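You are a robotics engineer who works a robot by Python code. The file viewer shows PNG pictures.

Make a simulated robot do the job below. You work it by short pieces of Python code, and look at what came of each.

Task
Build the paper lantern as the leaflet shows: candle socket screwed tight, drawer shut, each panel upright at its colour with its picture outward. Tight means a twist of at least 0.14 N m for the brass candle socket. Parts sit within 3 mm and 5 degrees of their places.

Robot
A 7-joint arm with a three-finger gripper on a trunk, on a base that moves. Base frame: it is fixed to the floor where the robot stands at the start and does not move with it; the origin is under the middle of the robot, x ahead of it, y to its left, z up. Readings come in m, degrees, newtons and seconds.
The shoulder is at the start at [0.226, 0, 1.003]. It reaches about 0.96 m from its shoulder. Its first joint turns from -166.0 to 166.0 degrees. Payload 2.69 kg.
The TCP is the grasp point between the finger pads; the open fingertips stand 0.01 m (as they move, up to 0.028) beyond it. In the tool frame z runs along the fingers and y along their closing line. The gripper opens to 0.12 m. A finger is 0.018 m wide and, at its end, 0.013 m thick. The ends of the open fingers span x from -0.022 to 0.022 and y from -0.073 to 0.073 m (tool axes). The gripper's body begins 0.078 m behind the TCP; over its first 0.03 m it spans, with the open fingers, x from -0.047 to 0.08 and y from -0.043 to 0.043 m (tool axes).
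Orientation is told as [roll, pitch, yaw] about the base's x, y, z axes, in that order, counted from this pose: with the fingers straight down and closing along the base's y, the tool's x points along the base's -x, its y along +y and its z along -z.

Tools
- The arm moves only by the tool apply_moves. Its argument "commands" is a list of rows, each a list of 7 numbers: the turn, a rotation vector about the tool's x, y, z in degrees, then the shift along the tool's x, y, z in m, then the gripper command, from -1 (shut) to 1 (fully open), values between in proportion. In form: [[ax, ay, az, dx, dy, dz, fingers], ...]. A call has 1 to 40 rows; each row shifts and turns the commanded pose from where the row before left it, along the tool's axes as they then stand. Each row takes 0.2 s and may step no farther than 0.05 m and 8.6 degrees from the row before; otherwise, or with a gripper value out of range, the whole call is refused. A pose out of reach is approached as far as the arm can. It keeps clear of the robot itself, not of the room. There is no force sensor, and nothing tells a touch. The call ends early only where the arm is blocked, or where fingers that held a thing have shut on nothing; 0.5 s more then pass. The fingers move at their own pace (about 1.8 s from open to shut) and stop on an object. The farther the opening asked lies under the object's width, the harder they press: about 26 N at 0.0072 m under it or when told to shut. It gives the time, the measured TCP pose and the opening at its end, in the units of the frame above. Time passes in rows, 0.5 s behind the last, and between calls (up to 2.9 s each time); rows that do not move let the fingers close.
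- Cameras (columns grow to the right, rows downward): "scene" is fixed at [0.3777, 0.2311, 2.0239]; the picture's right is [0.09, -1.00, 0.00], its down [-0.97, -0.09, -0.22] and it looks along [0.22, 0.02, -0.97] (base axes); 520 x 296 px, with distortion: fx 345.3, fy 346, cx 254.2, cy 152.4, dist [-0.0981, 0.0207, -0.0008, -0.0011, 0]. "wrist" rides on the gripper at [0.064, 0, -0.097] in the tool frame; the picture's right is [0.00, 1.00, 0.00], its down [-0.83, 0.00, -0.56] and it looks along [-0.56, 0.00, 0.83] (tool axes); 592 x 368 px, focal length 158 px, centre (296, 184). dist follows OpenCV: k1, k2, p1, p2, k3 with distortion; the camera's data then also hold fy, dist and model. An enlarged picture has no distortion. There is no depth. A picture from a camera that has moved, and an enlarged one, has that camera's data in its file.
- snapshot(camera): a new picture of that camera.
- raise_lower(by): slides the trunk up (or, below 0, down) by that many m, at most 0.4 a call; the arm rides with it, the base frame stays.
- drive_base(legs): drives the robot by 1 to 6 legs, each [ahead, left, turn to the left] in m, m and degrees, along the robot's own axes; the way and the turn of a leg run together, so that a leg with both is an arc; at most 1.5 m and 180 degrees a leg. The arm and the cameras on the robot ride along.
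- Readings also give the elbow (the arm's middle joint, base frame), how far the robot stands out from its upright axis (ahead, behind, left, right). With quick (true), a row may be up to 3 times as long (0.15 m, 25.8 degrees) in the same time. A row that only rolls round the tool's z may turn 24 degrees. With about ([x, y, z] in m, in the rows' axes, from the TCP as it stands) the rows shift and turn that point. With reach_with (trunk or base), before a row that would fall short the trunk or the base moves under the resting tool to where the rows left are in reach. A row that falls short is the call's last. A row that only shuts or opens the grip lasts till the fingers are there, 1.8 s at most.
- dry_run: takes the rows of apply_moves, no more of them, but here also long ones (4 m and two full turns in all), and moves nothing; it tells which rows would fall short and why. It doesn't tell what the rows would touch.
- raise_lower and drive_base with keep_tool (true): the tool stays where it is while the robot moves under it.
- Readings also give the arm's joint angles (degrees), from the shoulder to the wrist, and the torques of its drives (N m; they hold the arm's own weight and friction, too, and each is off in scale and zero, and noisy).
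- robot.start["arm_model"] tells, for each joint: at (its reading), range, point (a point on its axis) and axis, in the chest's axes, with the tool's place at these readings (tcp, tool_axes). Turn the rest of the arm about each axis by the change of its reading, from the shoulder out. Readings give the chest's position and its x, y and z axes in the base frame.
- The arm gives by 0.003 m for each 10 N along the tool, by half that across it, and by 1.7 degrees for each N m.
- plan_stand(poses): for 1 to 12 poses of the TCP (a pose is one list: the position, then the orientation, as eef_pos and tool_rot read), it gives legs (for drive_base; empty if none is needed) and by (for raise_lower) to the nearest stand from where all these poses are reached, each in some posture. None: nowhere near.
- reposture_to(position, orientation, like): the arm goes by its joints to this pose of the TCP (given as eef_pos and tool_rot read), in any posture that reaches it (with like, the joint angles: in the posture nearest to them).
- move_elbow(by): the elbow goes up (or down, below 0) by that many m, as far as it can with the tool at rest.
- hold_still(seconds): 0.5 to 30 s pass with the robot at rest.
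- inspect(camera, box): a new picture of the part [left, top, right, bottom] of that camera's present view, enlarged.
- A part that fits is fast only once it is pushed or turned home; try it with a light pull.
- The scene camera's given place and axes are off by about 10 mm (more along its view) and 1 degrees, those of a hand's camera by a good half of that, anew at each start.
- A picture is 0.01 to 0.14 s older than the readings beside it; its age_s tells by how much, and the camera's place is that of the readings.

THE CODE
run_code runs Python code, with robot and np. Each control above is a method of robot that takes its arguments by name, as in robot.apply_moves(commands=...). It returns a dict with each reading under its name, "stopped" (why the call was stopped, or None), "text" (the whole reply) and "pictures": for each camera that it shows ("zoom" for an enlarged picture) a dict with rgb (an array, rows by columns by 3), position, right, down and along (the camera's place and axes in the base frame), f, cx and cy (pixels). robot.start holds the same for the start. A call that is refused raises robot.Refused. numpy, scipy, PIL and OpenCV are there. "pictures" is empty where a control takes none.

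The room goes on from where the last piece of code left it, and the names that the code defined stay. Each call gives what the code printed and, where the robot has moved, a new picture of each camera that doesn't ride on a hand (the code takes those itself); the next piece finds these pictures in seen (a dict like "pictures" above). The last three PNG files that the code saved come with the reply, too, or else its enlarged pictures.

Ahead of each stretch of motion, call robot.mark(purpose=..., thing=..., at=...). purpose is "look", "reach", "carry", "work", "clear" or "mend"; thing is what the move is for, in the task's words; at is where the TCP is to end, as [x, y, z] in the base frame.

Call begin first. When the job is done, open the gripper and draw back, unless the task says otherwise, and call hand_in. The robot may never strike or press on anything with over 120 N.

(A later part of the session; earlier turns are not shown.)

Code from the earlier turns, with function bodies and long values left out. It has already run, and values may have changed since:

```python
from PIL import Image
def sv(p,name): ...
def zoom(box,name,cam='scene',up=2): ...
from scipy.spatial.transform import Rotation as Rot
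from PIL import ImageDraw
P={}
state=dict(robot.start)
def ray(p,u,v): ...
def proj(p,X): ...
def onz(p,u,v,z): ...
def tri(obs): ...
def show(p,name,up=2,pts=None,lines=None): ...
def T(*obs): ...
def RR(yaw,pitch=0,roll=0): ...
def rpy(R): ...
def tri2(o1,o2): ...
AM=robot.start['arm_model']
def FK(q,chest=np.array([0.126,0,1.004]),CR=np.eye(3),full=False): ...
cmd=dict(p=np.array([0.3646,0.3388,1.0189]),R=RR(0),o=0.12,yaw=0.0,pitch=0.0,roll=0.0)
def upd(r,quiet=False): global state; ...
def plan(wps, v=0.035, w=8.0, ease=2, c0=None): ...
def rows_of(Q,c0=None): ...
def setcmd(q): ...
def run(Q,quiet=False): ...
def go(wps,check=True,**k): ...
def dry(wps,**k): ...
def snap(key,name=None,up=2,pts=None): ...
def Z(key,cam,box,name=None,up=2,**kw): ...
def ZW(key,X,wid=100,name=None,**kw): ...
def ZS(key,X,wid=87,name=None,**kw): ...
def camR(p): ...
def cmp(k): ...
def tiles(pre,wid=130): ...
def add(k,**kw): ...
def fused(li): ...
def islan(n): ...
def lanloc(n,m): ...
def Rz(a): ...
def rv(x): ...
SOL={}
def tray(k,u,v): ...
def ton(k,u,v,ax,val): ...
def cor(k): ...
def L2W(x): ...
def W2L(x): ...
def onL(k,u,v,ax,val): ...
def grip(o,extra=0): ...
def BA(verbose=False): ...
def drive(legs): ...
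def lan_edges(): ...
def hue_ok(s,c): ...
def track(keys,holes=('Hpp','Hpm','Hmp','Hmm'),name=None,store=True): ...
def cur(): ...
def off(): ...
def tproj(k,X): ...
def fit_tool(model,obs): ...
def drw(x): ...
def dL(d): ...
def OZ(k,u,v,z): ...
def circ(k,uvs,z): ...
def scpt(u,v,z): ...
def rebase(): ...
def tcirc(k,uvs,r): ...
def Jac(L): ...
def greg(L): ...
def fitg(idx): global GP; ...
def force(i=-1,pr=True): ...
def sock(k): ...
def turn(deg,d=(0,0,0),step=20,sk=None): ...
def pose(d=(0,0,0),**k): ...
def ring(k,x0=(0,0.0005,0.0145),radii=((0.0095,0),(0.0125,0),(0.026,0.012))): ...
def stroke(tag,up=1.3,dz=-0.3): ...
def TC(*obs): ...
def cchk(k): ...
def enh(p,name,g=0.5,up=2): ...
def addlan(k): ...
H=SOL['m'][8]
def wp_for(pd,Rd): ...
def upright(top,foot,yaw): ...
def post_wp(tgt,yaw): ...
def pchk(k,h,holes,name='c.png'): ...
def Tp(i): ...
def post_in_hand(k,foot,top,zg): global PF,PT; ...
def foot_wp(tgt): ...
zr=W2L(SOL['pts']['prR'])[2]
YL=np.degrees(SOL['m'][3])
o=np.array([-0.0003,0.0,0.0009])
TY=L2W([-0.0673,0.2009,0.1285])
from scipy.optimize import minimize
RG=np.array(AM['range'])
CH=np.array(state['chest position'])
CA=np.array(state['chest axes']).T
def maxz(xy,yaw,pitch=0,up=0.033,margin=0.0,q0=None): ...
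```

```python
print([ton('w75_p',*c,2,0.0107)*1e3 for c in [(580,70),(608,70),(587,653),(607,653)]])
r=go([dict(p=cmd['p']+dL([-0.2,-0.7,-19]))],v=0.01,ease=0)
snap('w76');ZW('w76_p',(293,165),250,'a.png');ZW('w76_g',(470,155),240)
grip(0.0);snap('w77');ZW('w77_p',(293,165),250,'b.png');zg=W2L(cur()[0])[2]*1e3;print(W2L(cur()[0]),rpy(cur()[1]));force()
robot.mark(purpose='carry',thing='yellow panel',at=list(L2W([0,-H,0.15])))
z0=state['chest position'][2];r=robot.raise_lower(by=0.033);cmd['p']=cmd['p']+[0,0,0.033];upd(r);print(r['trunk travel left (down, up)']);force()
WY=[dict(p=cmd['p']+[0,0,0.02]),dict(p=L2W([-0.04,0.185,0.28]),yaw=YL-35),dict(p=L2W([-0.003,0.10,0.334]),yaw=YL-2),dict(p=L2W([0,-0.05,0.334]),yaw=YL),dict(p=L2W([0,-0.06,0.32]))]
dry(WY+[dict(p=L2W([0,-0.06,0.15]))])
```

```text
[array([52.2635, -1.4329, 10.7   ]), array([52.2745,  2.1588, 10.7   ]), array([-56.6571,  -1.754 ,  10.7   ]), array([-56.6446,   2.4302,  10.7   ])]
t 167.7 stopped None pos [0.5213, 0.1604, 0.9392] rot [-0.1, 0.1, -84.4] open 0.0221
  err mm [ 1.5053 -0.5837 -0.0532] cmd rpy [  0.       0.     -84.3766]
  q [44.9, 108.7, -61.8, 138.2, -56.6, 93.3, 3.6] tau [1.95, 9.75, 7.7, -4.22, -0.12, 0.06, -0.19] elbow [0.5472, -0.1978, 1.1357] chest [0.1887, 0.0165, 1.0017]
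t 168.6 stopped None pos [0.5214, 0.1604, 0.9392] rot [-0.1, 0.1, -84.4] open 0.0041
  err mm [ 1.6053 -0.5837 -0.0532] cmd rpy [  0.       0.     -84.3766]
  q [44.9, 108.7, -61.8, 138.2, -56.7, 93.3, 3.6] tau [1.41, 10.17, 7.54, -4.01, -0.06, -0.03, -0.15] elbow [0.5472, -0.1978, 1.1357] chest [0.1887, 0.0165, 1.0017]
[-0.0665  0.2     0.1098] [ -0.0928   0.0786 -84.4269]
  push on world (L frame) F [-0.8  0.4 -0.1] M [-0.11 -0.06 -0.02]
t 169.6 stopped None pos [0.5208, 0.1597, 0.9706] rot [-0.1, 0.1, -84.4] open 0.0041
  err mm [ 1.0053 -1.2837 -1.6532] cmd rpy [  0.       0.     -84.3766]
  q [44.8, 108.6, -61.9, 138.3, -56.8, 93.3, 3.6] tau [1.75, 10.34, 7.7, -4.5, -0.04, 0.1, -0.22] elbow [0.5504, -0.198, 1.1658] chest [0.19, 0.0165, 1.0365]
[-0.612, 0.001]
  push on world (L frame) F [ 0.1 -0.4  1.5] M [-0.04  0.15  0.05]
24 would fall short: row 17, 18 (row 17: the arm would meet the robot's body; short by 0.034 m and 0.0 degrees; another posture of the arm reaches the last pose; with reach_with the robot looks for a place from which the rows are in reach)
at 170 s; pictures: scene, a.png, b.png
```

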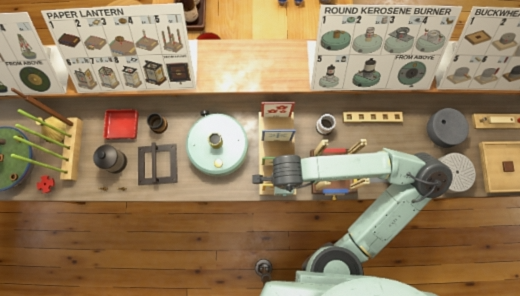

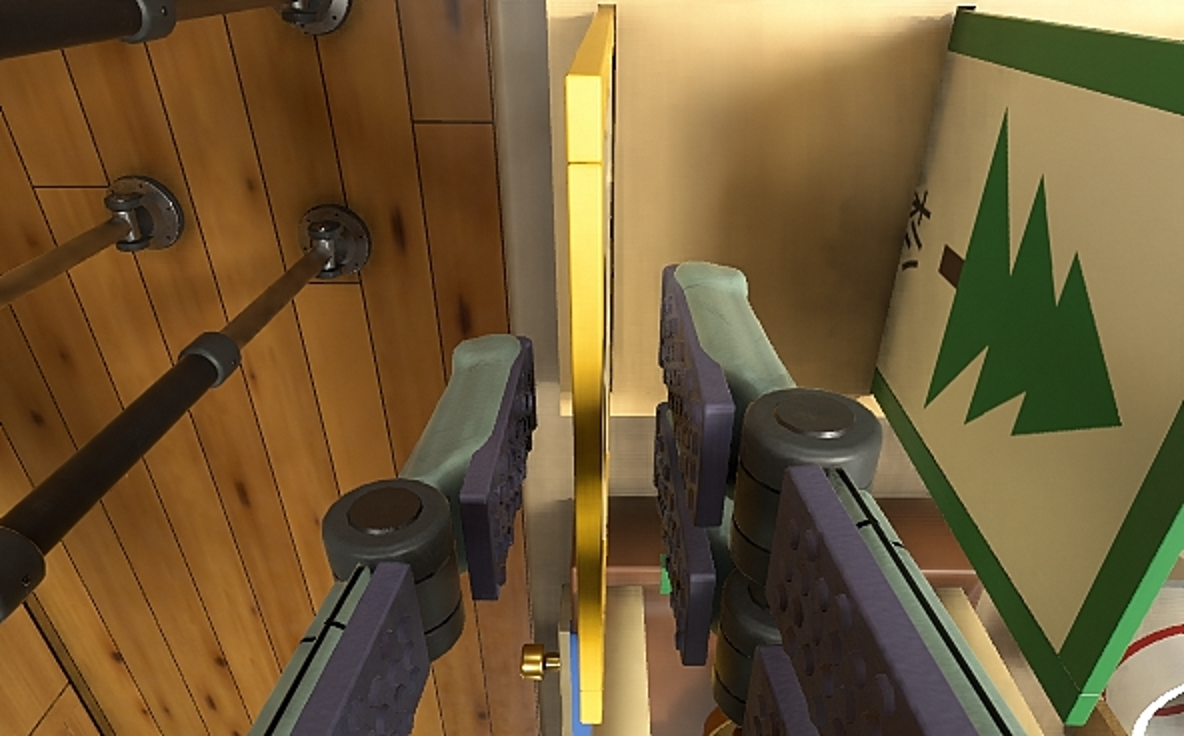

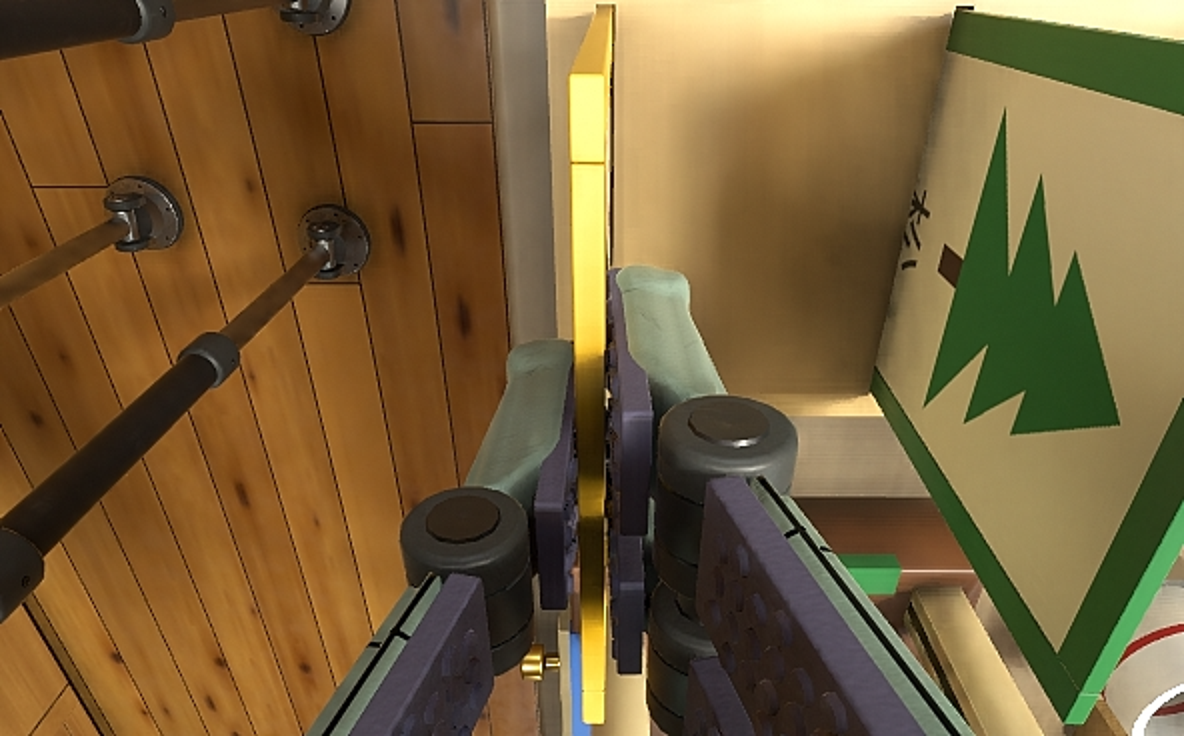

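```python
r=go([dict(p=cmd['p']+[0,0,0.02]),dict(p=L2W([-0.04,0.185,0.28]),yaw=YL-35)])
def drive_keep(legs):
    r=robot.drive_base(legs=legs,keep_tool=True);upd(r);print(r['robot x, y, heading'],r['trunk travel left (down, up)']);return r
r=drive_keep([[0.0,0.047,-16]])
snap('w78','a.png');ZW('w78_b',L2W([0,0,0.03]),330,'b.png');track(['w78_b'],holes=());rebase()
WY=[dict(p=L2W([-0.003,0.10,0.334]),yaw=YL-2,pitch=0,roll=0),dict(p=L2W([0,-0.05,0.334]),yaw=YL),dict(p=L2W([0,-0.06,0.32]))]
dry(WY+[dict(p=L2W([0,-0.06,0.15]))])
dry([dict(p=L2W([-0.06,0.15,0.334]),yaw=YL-90),dict(p=L2W([-0.06,0,0.334])),dict(p=L2W([-0.06,0,0.15]))])
```

```text
t 172.0 stopped None pos [0.55, 0.1485, 1.1081] rot [-0.1, 0.4, -29.6] open 0.0041
  err mm [ 1.0483 -0.0516 -0.7532] cmd rpy [  0.       0.     -29.3766]
  q [40.9, 110.8, -47.6, 119.2, -47.8, 112.1, -55.1] tau [1.31, 11.17, 7.37, -4.76, -0.15, 0.09, -0.17] elbow [0.5576, -0.1764, 1.1861] chest [0.19, 0.0165, 1.0369]
t 174.8 stopped None pos [0.5487, 0.1524, 1.1089] rot [-0.1, 0.0, -29.0] open 0.0041
  err mm [-0.2517  3.8484  0.0468] cmd rpy [  0.       0.     -29.3766]
  q [25.7, 115.5, -50.4, 118.2, -46.9, 107.7, -57.8] tau [1.23, 10.49, 7.15, -5.29, -0.05, 0.13, -0.17] elbow [0.5433, -0.1843, 1.2131] chest [0.1911, 0.0301, 1.0369]
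[0.0653, 0.063, -15.6] [-0.613, 0.0]
track n 152 med px 0.08825598127547098 d mm [ 0.2192  0.3343 -0.1996] deg [ 0.0263 -0.0063 -0.0019] | TCP in L [-39.347  189.6527 279.6298] rpy [ -0.034   -0.0463 -28.9419]
17 every row is in reach
19 every row is in reach
at 175 s; pictures: scene, a.png, b.png
```

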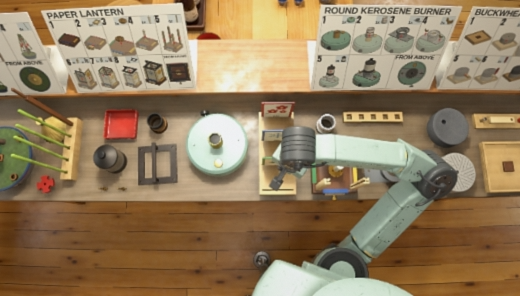

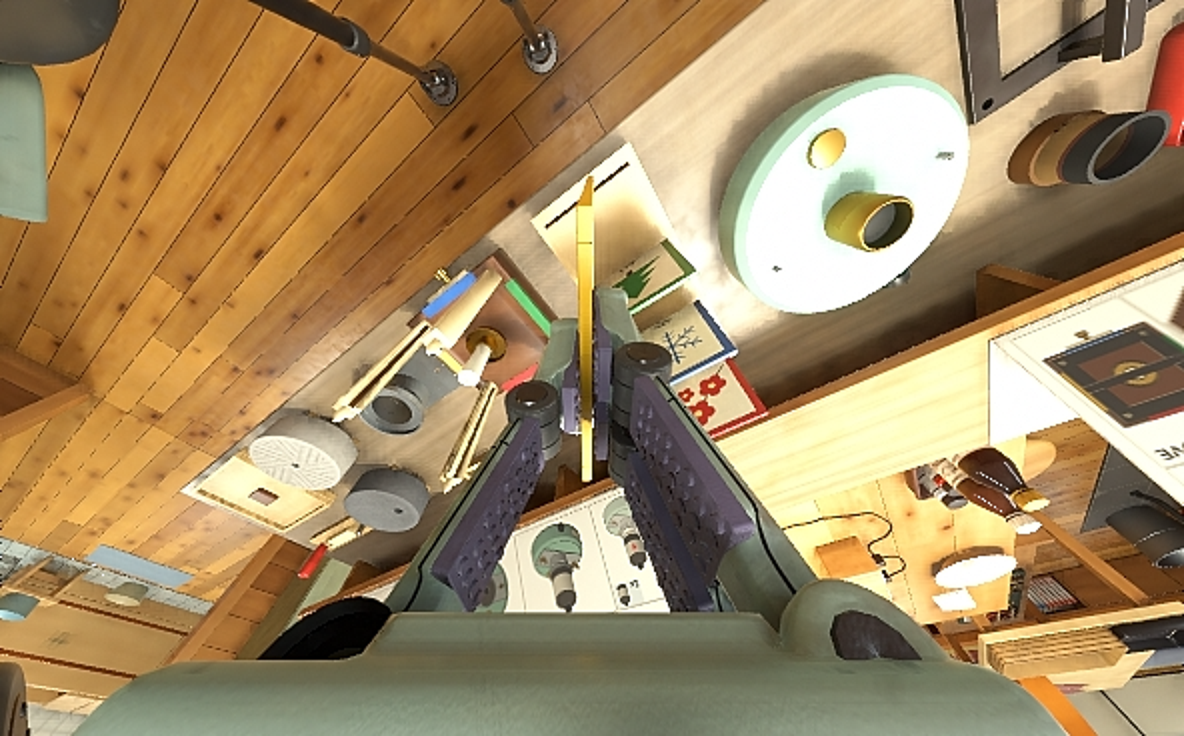

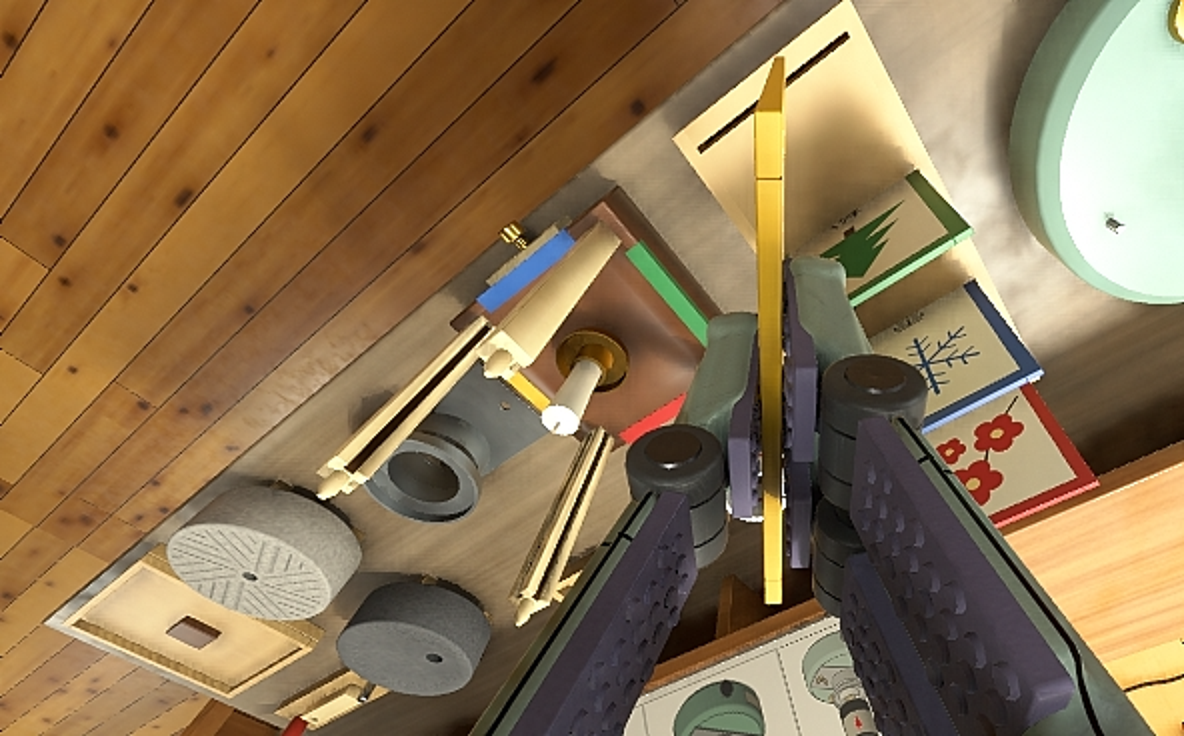

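```python
print(cmd, W2L(cur()[0]) if isinstance(cur(),tuple) else cur())
print(WY)
```

```text
{'p': array([0.5491, 0.1532, 1.1085]), 'R': array([[-0.8751,  0.4839,  0.0004],
       [ 0.4839,  0.8751, -0.0009],
       [-0.0008, -0.0006, -1.    ]]), 'o': 0.0, 'yaw': -28.941940574852936, 'pitch': -0.04631387637118007, 'roll': -0.03400355070315114} [-0.0393  0.1897  0.2796]
[{'p': array([0.5941, 0.0676, 1.1629]), 'yaw': np.float64(3.6233877015063367), 'pitch': 0, 'roll': 0}, {'p': array([ 0.6118, -0.0814,  1.1629]), 'yaw': np.float64(5.623387701506337)}, {'p': array([ 0.6128, -0.0913,  1.1489])}]
at 175 s; pictures: none, as the robot has not moved
```

```python
snap('y0','a.png')
for X in ([0.0545,0,0.152],[0.0545,0,-0.007],[-0.0545,0,0.152],[0.0545,0,0.07]): print(X,tproj('y0',X))
ZW('y0a',tproj('y0',[0.0545,0,0.152])/2,100,'b.png')
ZW('y0b',tproj('y0',[0.0545,0,0.03])/2,160,'c.png');print(SOL['he'])
```

```text
[0.0545, 0, 0.152] [589.117  173.9496]
[0.0545, 0, -0.007] [584.3894 202.4798]
[-0.0545, 0, 0.152] [589.3675 322.3089]
[0.0545, 0, 0.07] [587.764  182.1147]
(array([ 0.0641,  0.0019, -0.0966]), array([[ 0.0031, -0.8318, -0.5551],
       [ 1.    ,  0.0025,  0.0018],
       [-0.0001, -0.5551,  0.8318]]))
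at 175 s; pictures: a.png, b.png, c.png
```

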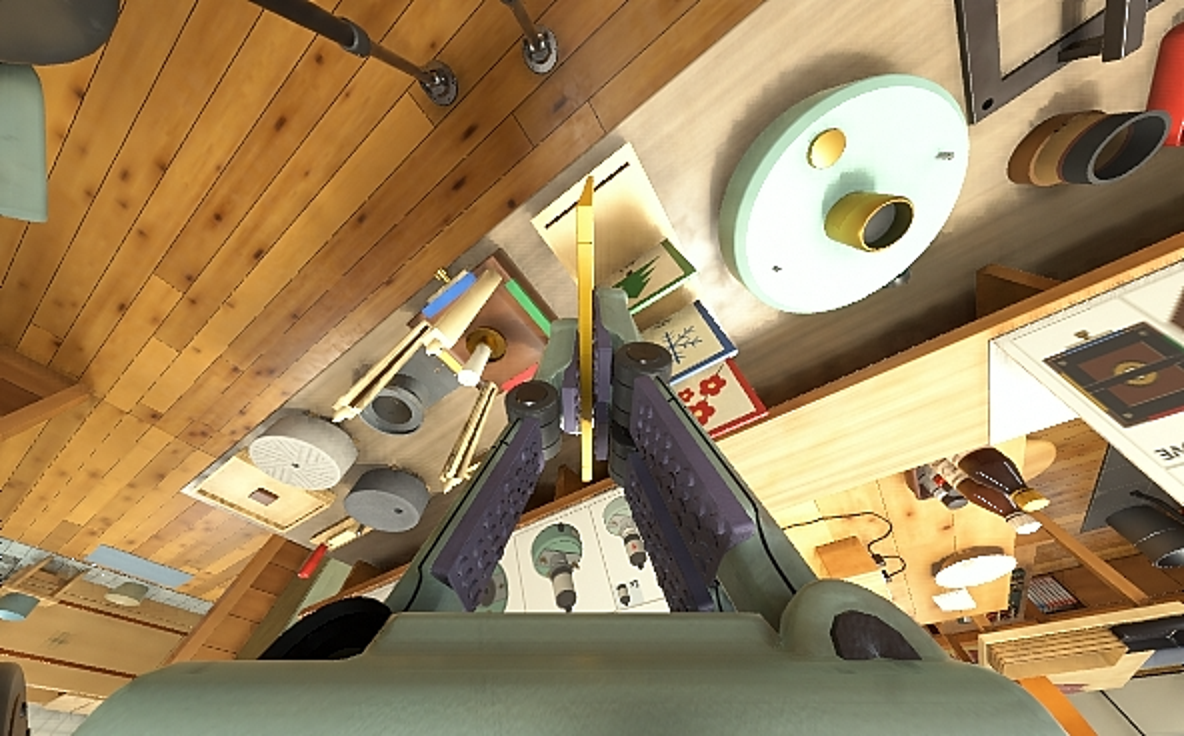

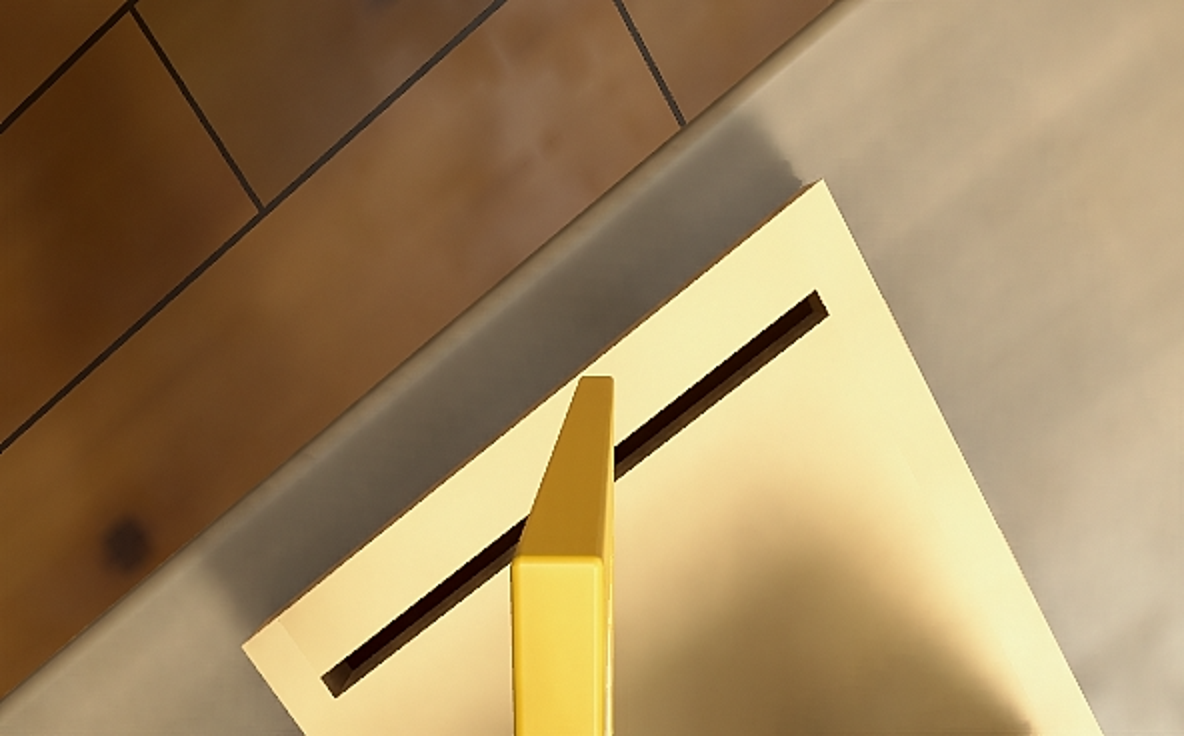

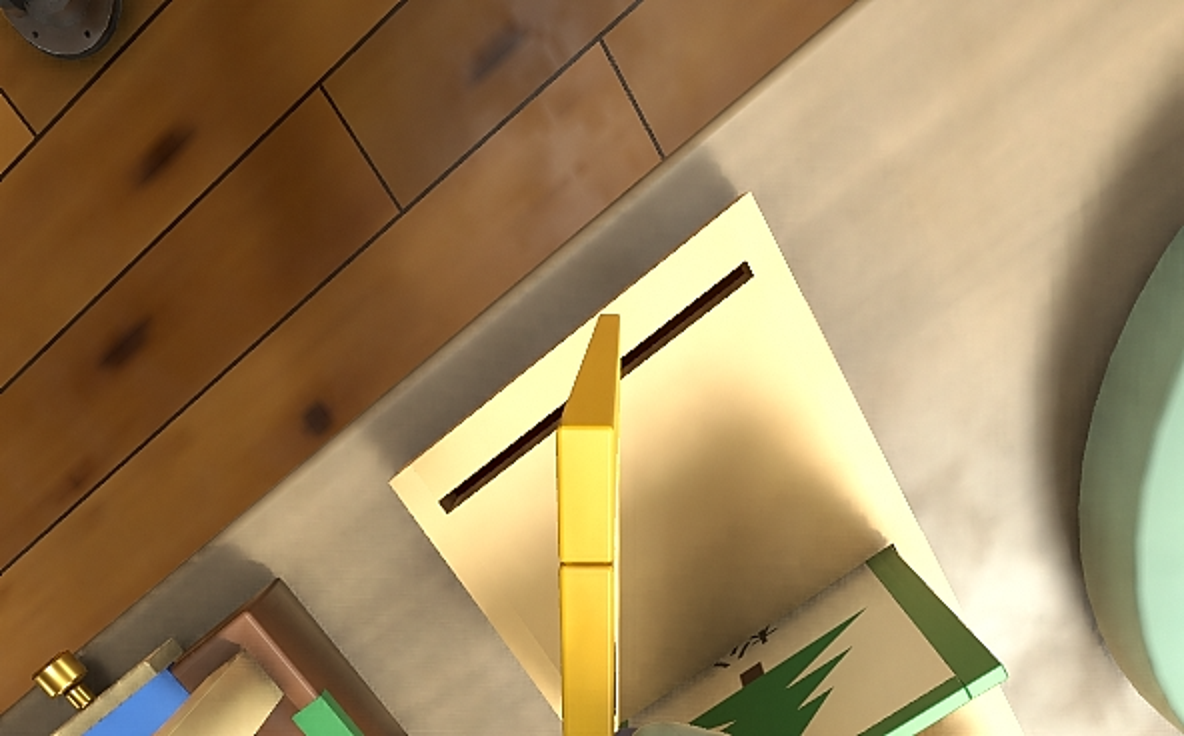

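```python
for n,(u,v,z) in dict(bl=(581.5,377,.152),br=(613.5,377,.152),tl=(512,558,-.0073),tr=(604,558,-.0073)).items(): print(n,ton('y0a',u,v,2,z)*1e3)
ZW('y0c',tproj('y0',[-0.0545,0,-0.0073])/2,60,'a.png')
ZW('y0d',tproj('y0',[0.0,0,0.152])/2,100,'b.png')
```

```text
bl [ 53.5593  -0.5948 152.    ]
br [ 53.5704   3.0346 152.    ]
tl [53.6981 -1.9976 -7.3   ]
tr [53.7101  1.9306 -7.3   ]
at 175 s; pictures: a.png, b.png
```

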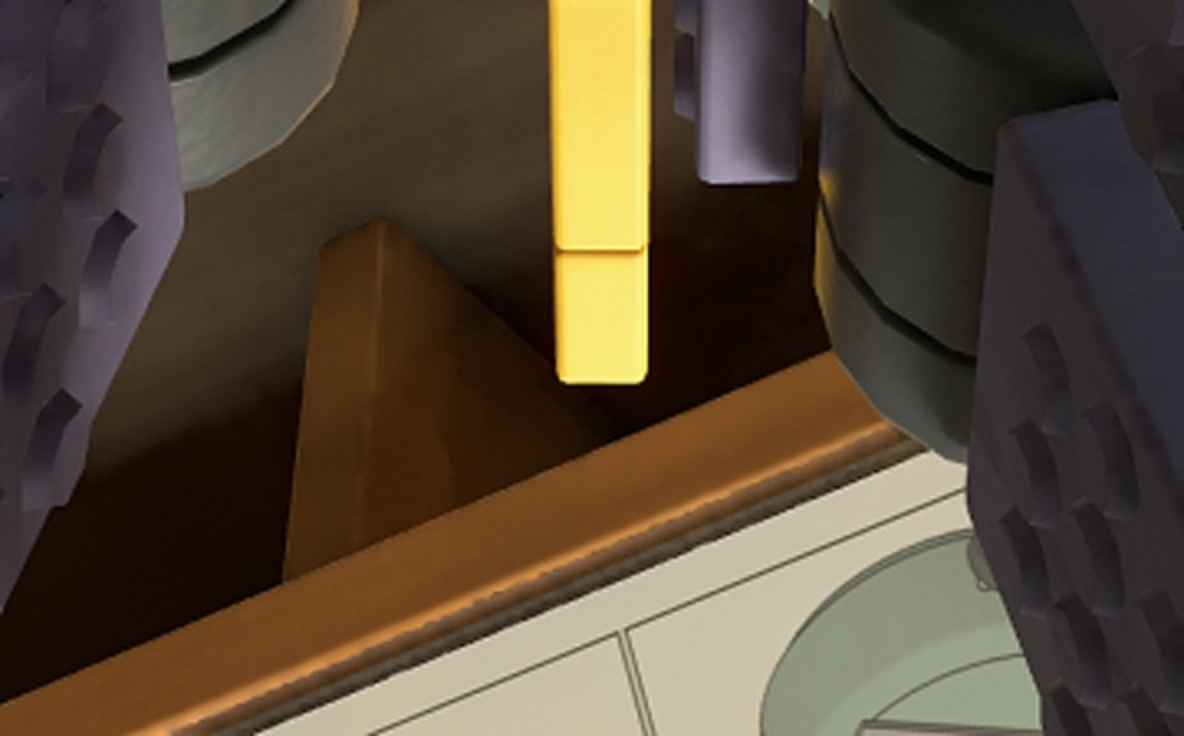

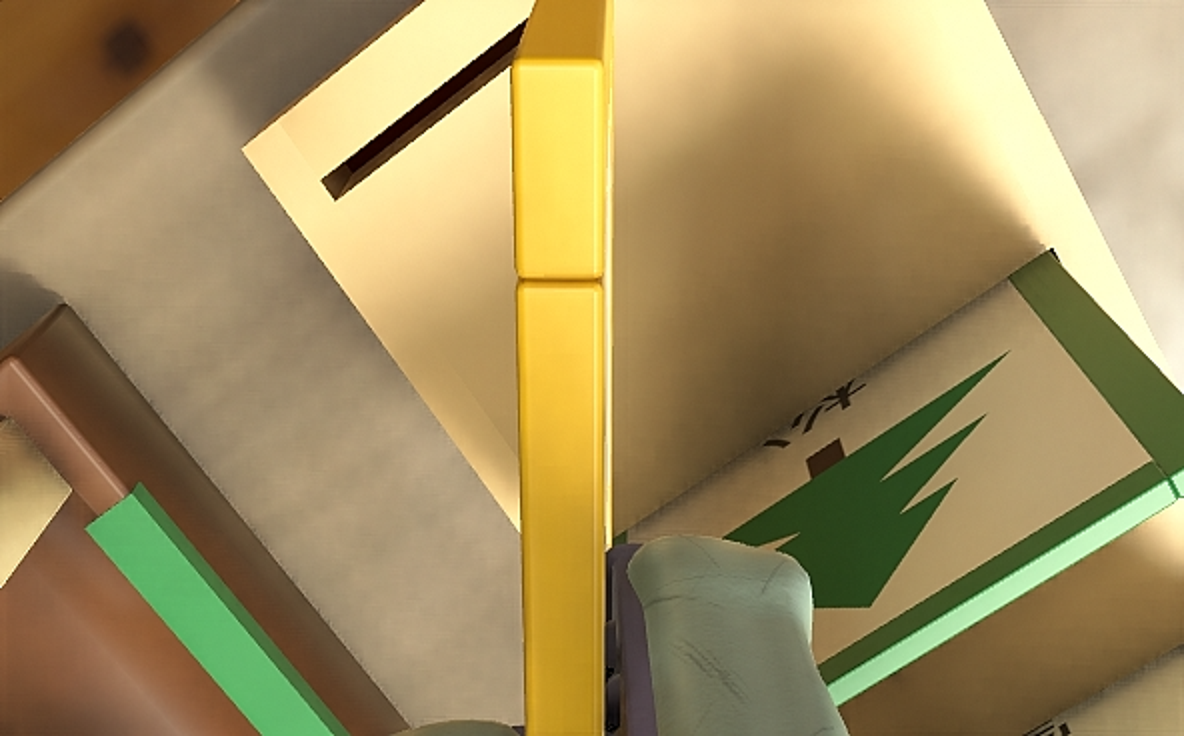

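```python
for z in (-0.0073,-0.008):
  a=ton('y0c',556,384,2,z);b=ton('y0c',648.5,384,2,z);print(a*1e3,b*1e3)
def panel_pose(nt,ft,nb,W=0.1088):
    ex=(nt-ft)/np.linalg.norm(nt-ft);ez=nb-nt;Hh=np.linalg.norm(ez);ez/=Hh
    fb=ft+(nb-nt);print('width',np.linalg.norm(nt-ft)*1e3,'near bottom',nb*1e3,'far bottom',fb*1e3,'yaw in tool',np.degrees(np.arctan2(ex[1],ex[0])),'lean y',np.degrees(ez[1]),'lean x',np.degrees(ez[0]))
    return dict(nt=nt,ft=ft,nb=nb,fb=fb)
PP=panel_pose(ton('y0a',558,558,2,-.0073),ton('y0c',602,384,2,-.0073),ton('y0a',597.5,377,2,.152))
PF=(PP['nb']+PP['fb'])/2
```

```text
[-55.6837  -2.0303  -7.3   ] [-55.6713   2.1369  -7.3   ]
[-54.7447  -1.9996  -8.    ] [-54.7324   2.1349  -8.    ]
width 109.3817164540145 near bottom [ 53.5649   1.2199 152.    ] far bottom [-55.8168   1.2954 152.    ] yaw in tool -0.03953427716292798 lean y 0.45078751442446374 lean x -0.05008016129189024
at 175 s; pictures: none, as the robot has not moved
```

```python
PP=panel_pose(ton('y0a',558,558,2,-.0076),ton('y0c',602,384,2,-.0076),ton('y0a',597.5,377,2,.152))
PF=(PP['nb']+PP['fb'])/2
robot.mark(purpose='carry',thing='yellow panel',at=[float(x) for x in L2W([0,-0.06,0.152])])
go([dict(p=L2W([-0.006,0.11,0.334]),yaw=YL-5,pitch=0,roll=-0.3),dict(p=L2W([-0.001,0.0,0.334]),yaw=YL,pitch=0.05,roll=-0.45)])
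print(W2L(cur()[0])*1e3,rpy(cur()[1]));force()
snap('y1','a.png');ZW('y1t',L2W([0,0,0]),200,'b.png');track(['y1t'],holes=())
```

```text
width 109.01425748930326 near bottom [ 53.5649   1.2199 152.    ] far bottom [-55.4494   1.2951 152.    ] yaw in tool -0.03953427716292796 lean y 0.4476284743224414 lean x -0.06253076575044277
t 177.3 stopped None pos [0.6053, -0.0333, 1.1647] rot [-0.4, 0.3, 5.6] open 0.0041
  err mm [-0.592  -1.5635  1.8468] cmd rpy [-0.45    0.05    5.6234]
  q [56.4, 118.1, -48.5, 106.9, -46.8, 115.4, -129.8] tau [1.81, 10.42, 7.31, -4.27, -0.13, 0.13, -0.2] elbow [0.4072, -0.2821, 1.2299] chest [0.1913, 0.0301, 1.0356]
[ -1.5799  -2.0345 335.6802] [-0.3652  0.2809  5.6047]
  push on world (L frame) F [-0.8 -1.1 -1.8] M [ 0.15 -0.14  0.03]
track n 175 med px 0.10091579255409701 d mm [ 0.2274 -0.4836 -0.4216] deg [-0.0185 -0.0068  0.0154] | TCP in L [ -1.2392  -2.3386 335.1828] rpy [-0.4041  0.2409  5.6608]
at 177 s; pictures: scene, a.png, b.png
```

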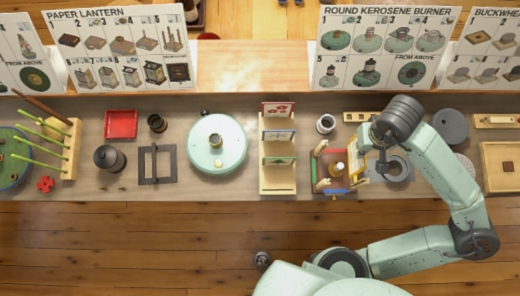

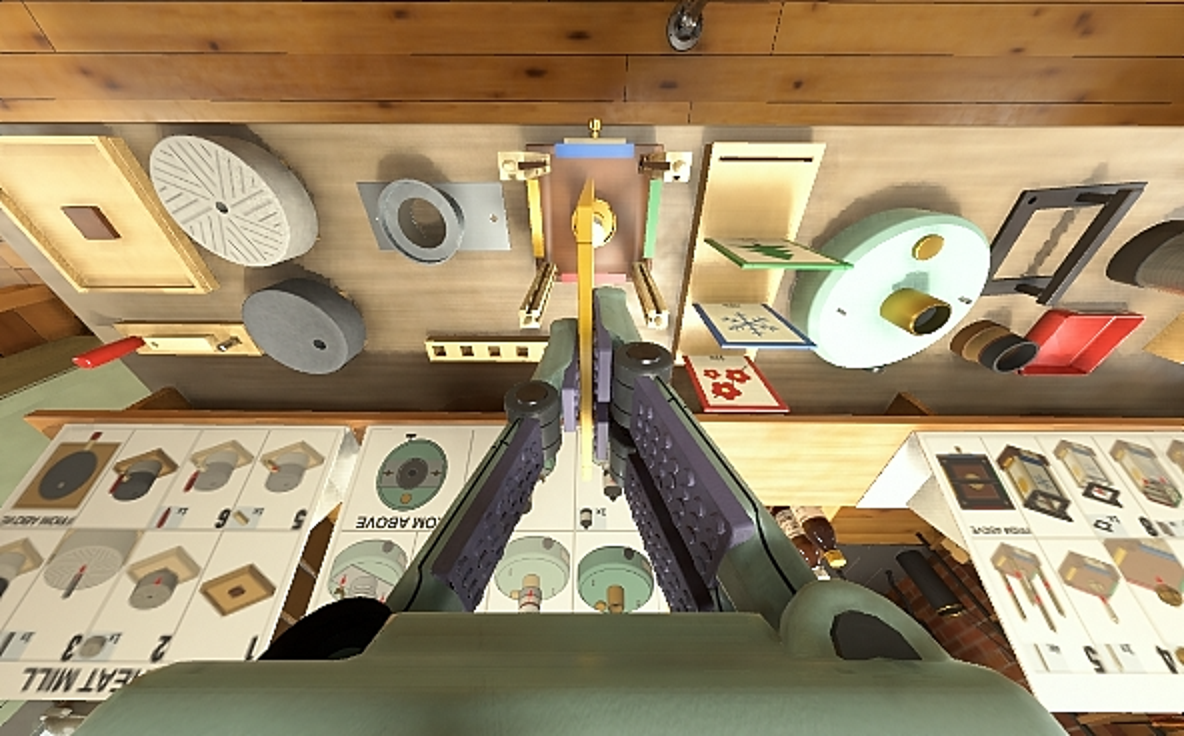

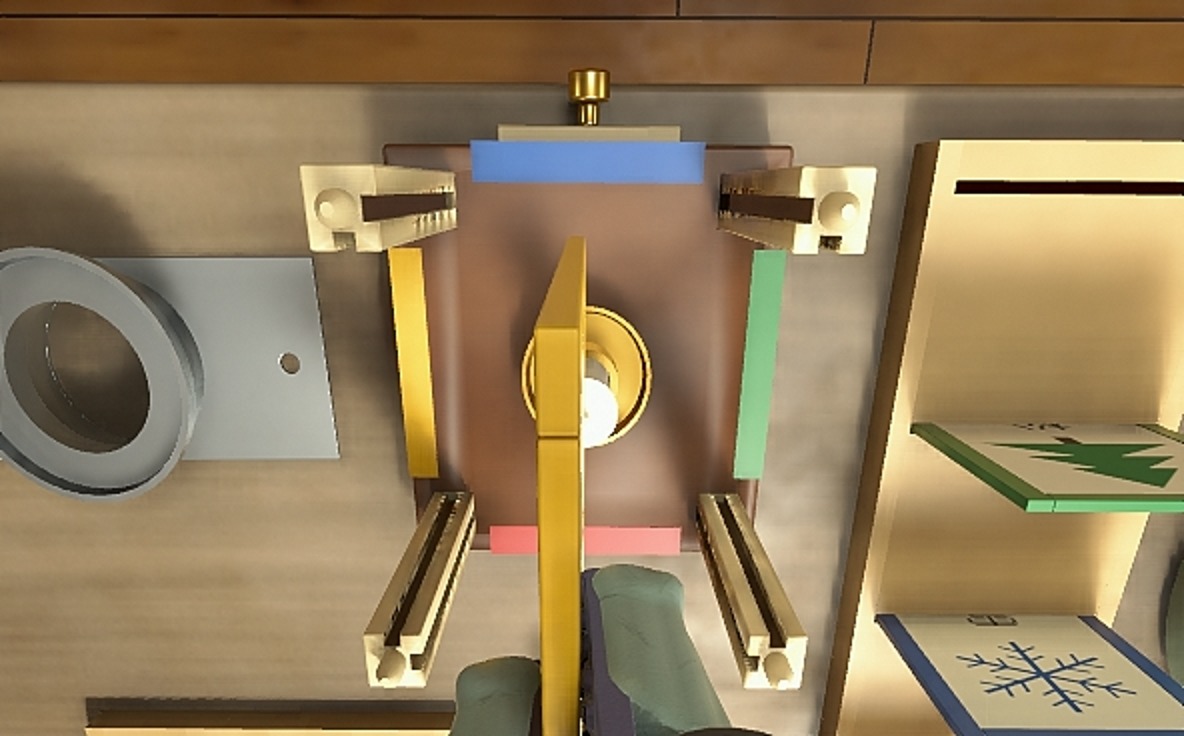

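```python
ZT=0.1608
def post_outline(sx,sy,c=None,z=ZT):
    c=np.array([sx*H,sy*H]) if c is None else np.array(c);a=0.009;g=0.00255;d=0.005
    pts=[(a,a),(a,-a),(g,-a),(g,-d),(-g,-d),(-g,-a),(-a,-a),(-a,-g),(-d,-g),(-d,g),(-a,g),(-a,a)]
    return np.array([[c[0]+sx*x,c[1]+sy*y,z] for x,y in pts])
def lproj(k,X): return 2*np.array(proj(cor(k),L2W(X)))
def ovl(k,polys,name,cols=('magenta','cyan','lime','red')):
    im=Image.fromarray(P[k]['rgb']).resize((1184,736),Image.BICUBIC);d=ImageDraw.Draw(im)
    for po,c in zip(polys,cols):
        for X in po:
            u,v=lproj(k,X);d.ellipse([u-2,v-2,u+2,v+2],fill=c)
    im.save(name)
ZW('y1a',L2W([-H,-H,ZT]),40);ovl('y1a',[post_outline(-1,-1)],'a.png')
ZW('y1b',L2W([H,-H,ZT]),40);ovl('y1b',[post_outline(1,-1)],'b.png')
ZW('y1c',L2W([-H,H,ZT]),40);ovl('y1c',[post_outline(-1,1)],'c.png')
ZW('y1d',L2W([H,H,ZT]),40);
```

```text
at 177 s; pictures: a.png, b.png, c.png
```

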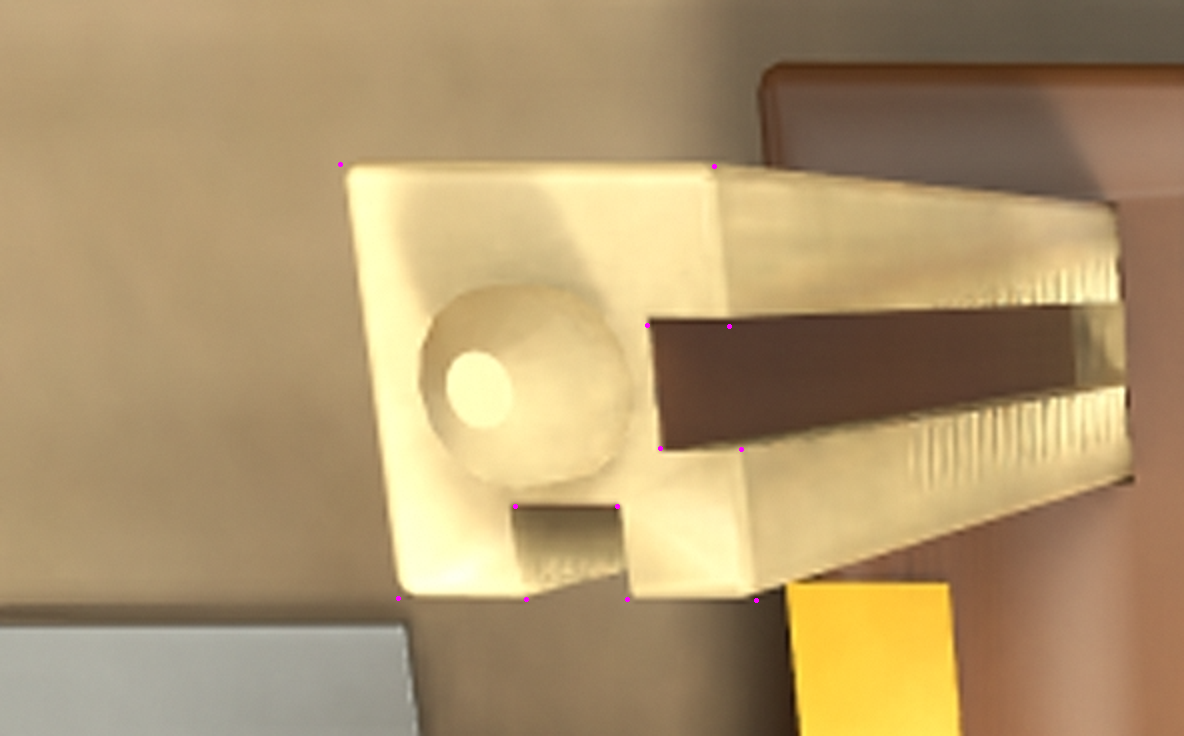

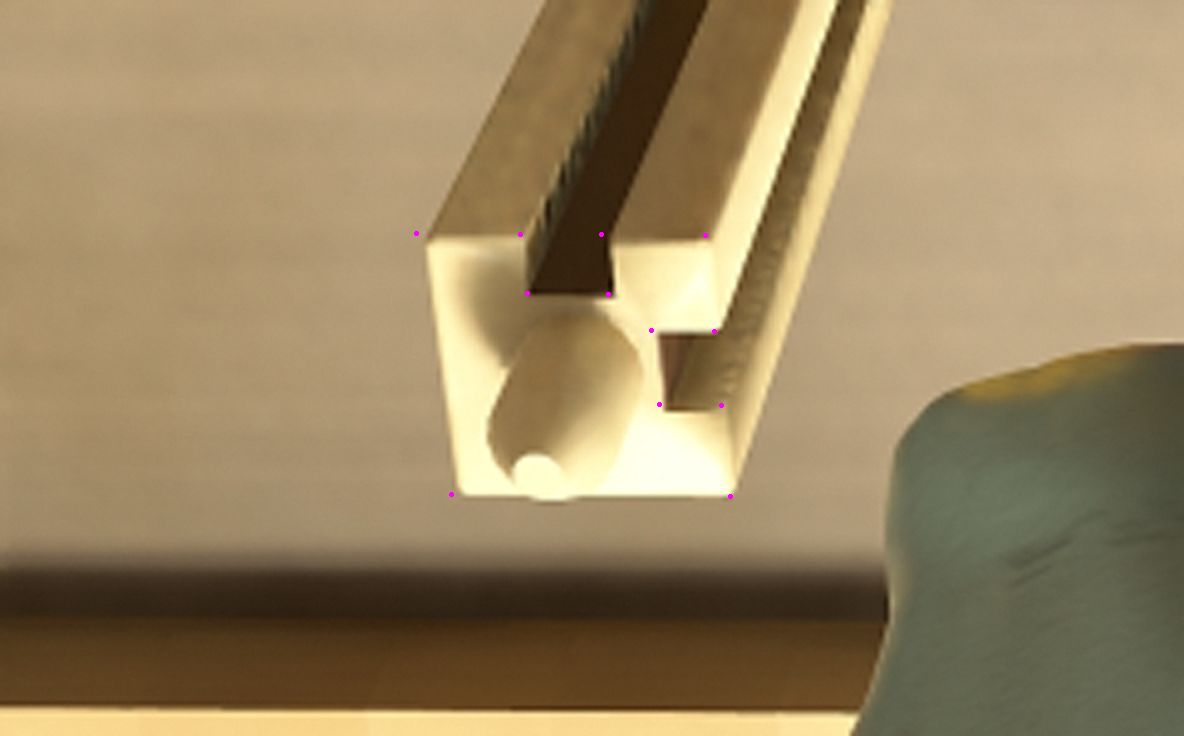

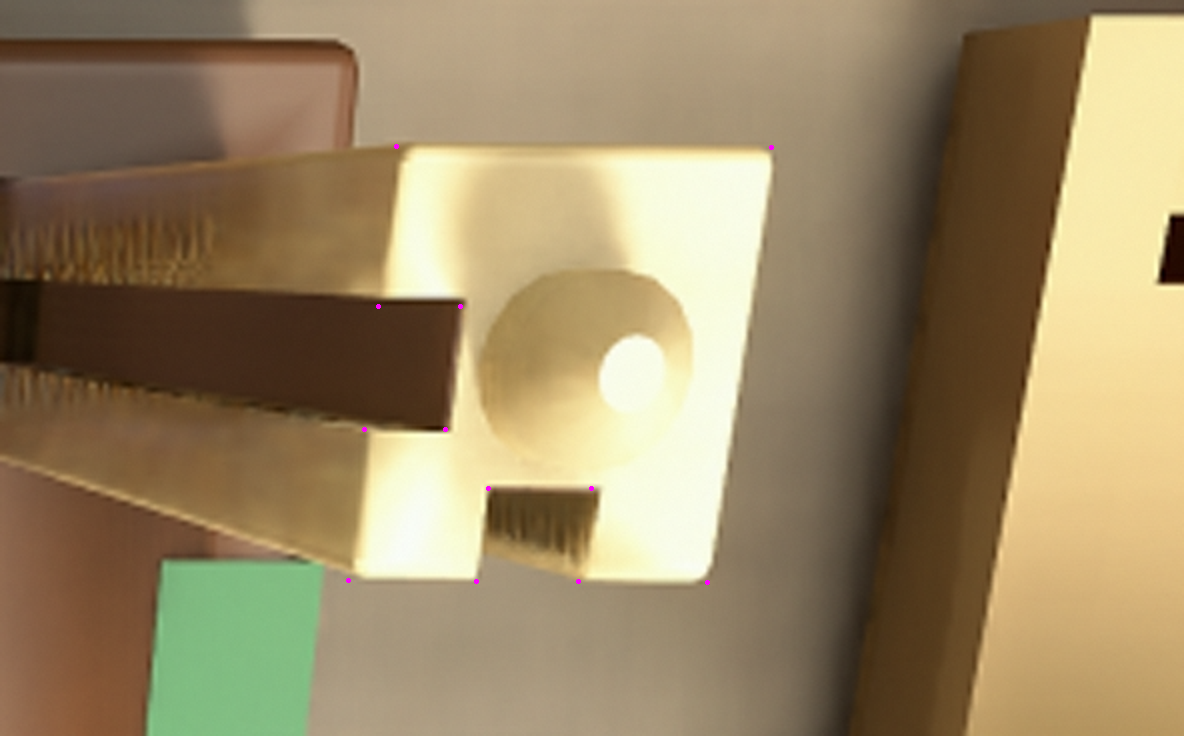

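```python
def pstat():
    p,R=cur()
    for n in ('nb','fb','nt','ft'): print('  ',n,np.round(W2L(p+R@PP[n])*1e3,2),end='')
    print()
w1=foot_wp([0,-52,182]);w2=foot_wp([0,-59.9,179]);w3=foot_wp([0,-59.9,172])
go([w1,w2,w3],v=0.02)
force();snap('y2');ZW('y2t',L2W([0,0,0]),200,'b.png');track(['y2t'],holes=());pstat()
ZW('y2a',L2W([-H+0.003,-H,ZT]),40);ovl('y2a',[post_outline(-1,-1)],'a.png')
```

```text
t 178.7 stopped None pos [0.6129, -0.0903, 1.1518] rot [-0.4, 0.3, 5.6] open 0.0041
  err mm [ 0.4178 -1.186   0.1219] cmd rpy [-0.45    0.05    5.6234]
  q [63.9, 116.8, -51.0, 106.5, -49.7, 114.8, -139.9] tau [1.82, 11.18, 7.72, -4.23, -0.16, 0.01, -0.14] elbow [0.3684, -0.2967, 1.2221] chest [0.1904, 0.0302, 1.0363]
  push on world (L frame) F [-0.5 -0.6 -1.1] M [ 0.12 -0.15 -0.03]
track n 162 med px 0.08798920561618886 d mm [ 0.0463 -0.0347 -0.1704] deg [ 0.0029  0.0009 -0.0151] | TCP in L [ -0.3631 -58.3005 323.131 ] rpy [-0.4283  0.2267  5.5877]
   nb [-54.53 -58.18 171.34]   fb [ 54.48 -58.18 170.91]   nt [-54.07 -58.24 330.94]   ft [ 54.94 -58.23 330.51]
at 179 s; pictures: scene, b.png, a.png
```

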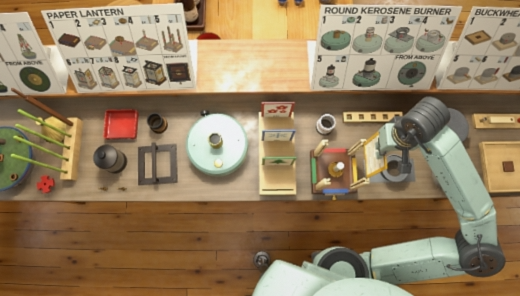

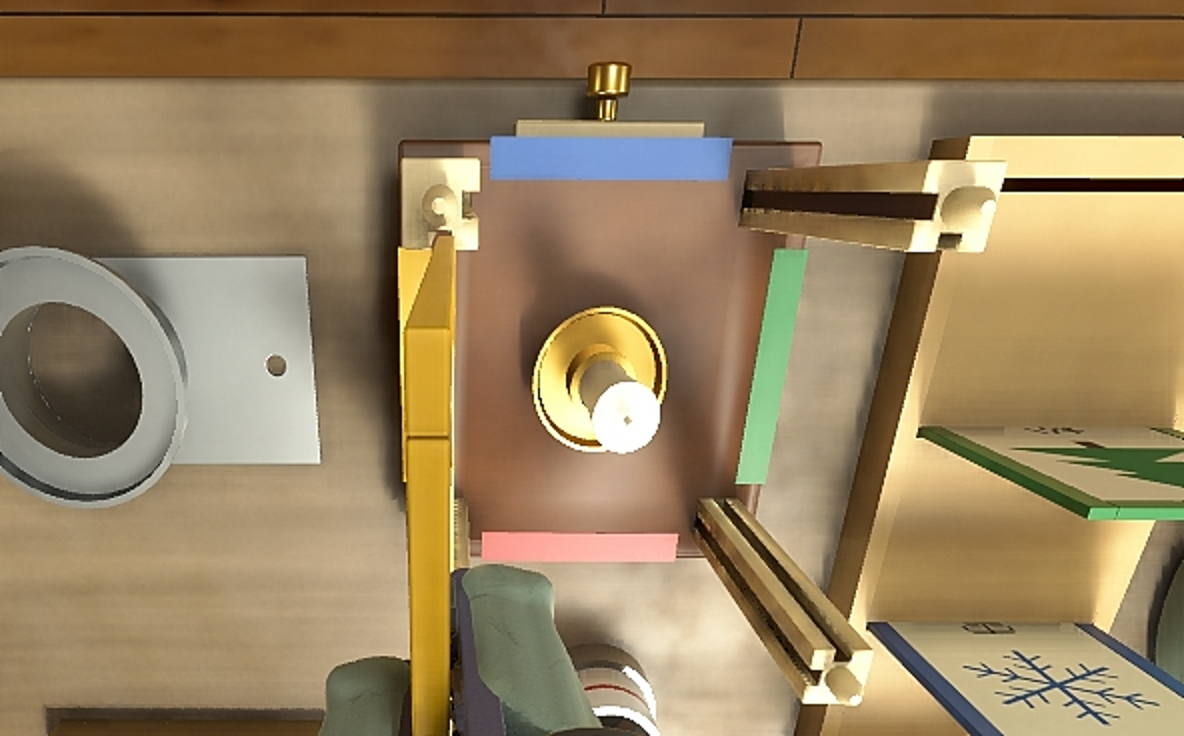

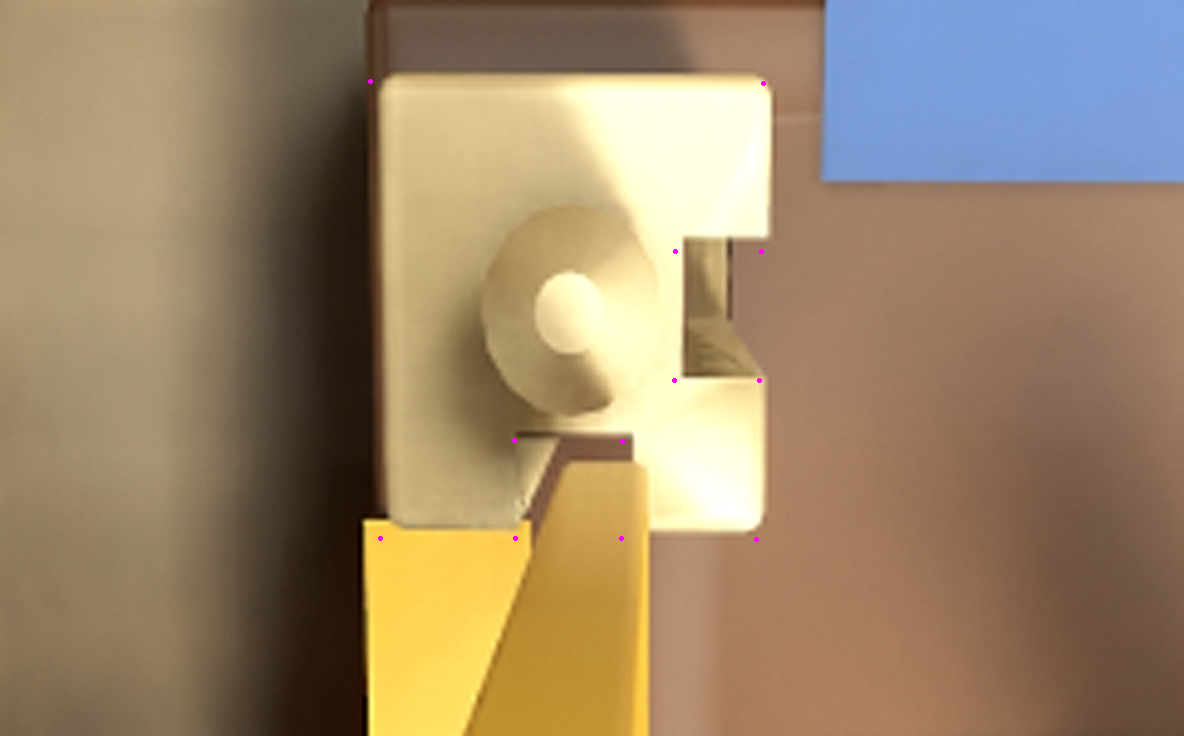

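```python
def pcheck(k,sx,sy,extra=None):
    force();snap(k);ZW(k+'t',L2W([0,0,0]),220,'b.png');track([k+'t'],holes=());pstat()
    ZW(k+'a',L2W([sx*H,sy*H,ZT]),44);p,R=cur()
    ovl(k+'a',[post_outline(sx,sy),[W2L(p+R@(PP['nb']+[0,s*0.002,0])) for s in (-1,1)]],'a.png')
def steps(*ws):
    return run(np.array([np.r_[w['p'],cmd['yaw'],cmd['pitch'],cmd['roll'],cmd['o']] for w in ws]))
steps(foot_wp([-0.1,-59.3,169]),foot_wp([-0.1,-59.7,166]),foot_wp([-0.1,-59.7,163]))
pcheck('y3',-1,-1)
```

```text
t 179.7 stopped None pos [0.6119, -0.0906, 1.1443] rot [-0.4, 0.3, 5.6] open 0.0041
  err mm [-0.654   0.0347  0.7452] cmd rpy [-0.45    0.05    5.6234]
  q [64.2, 115.9, -51.3, 107.8, -50.2, 114.2, -139.7] tau [1.1, 11.34, 7.55, -4.58, -0.09, 0.04, -0.16] elbow [0.3697, -0.3016, 1.2121] chest [0.1903, 0.0302, 1.0363]
  push on world (L frame) F [ 1.8 -0.1  0.2] M [ 0.04  0.44 -0.01]
track n 161 med px 0.13373448240914262 d mm [ 0.2313 -0.571  -0.2802] deg [-0.0274 -0.0096 -0.0085] | TCP in L [ -0.8439 -60.0304 314.8033] rpy [-0.4349  0.2649  5.6182]
   nb [-55.11 -59.96 163.05]   fb [ 53.9  -59.89 162.54]   nt [-54.55 -59.99 322.65]   ft [ 54.47 -59.93 322.15]
at 180 s; pictures: scene, b.png, a.png
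```

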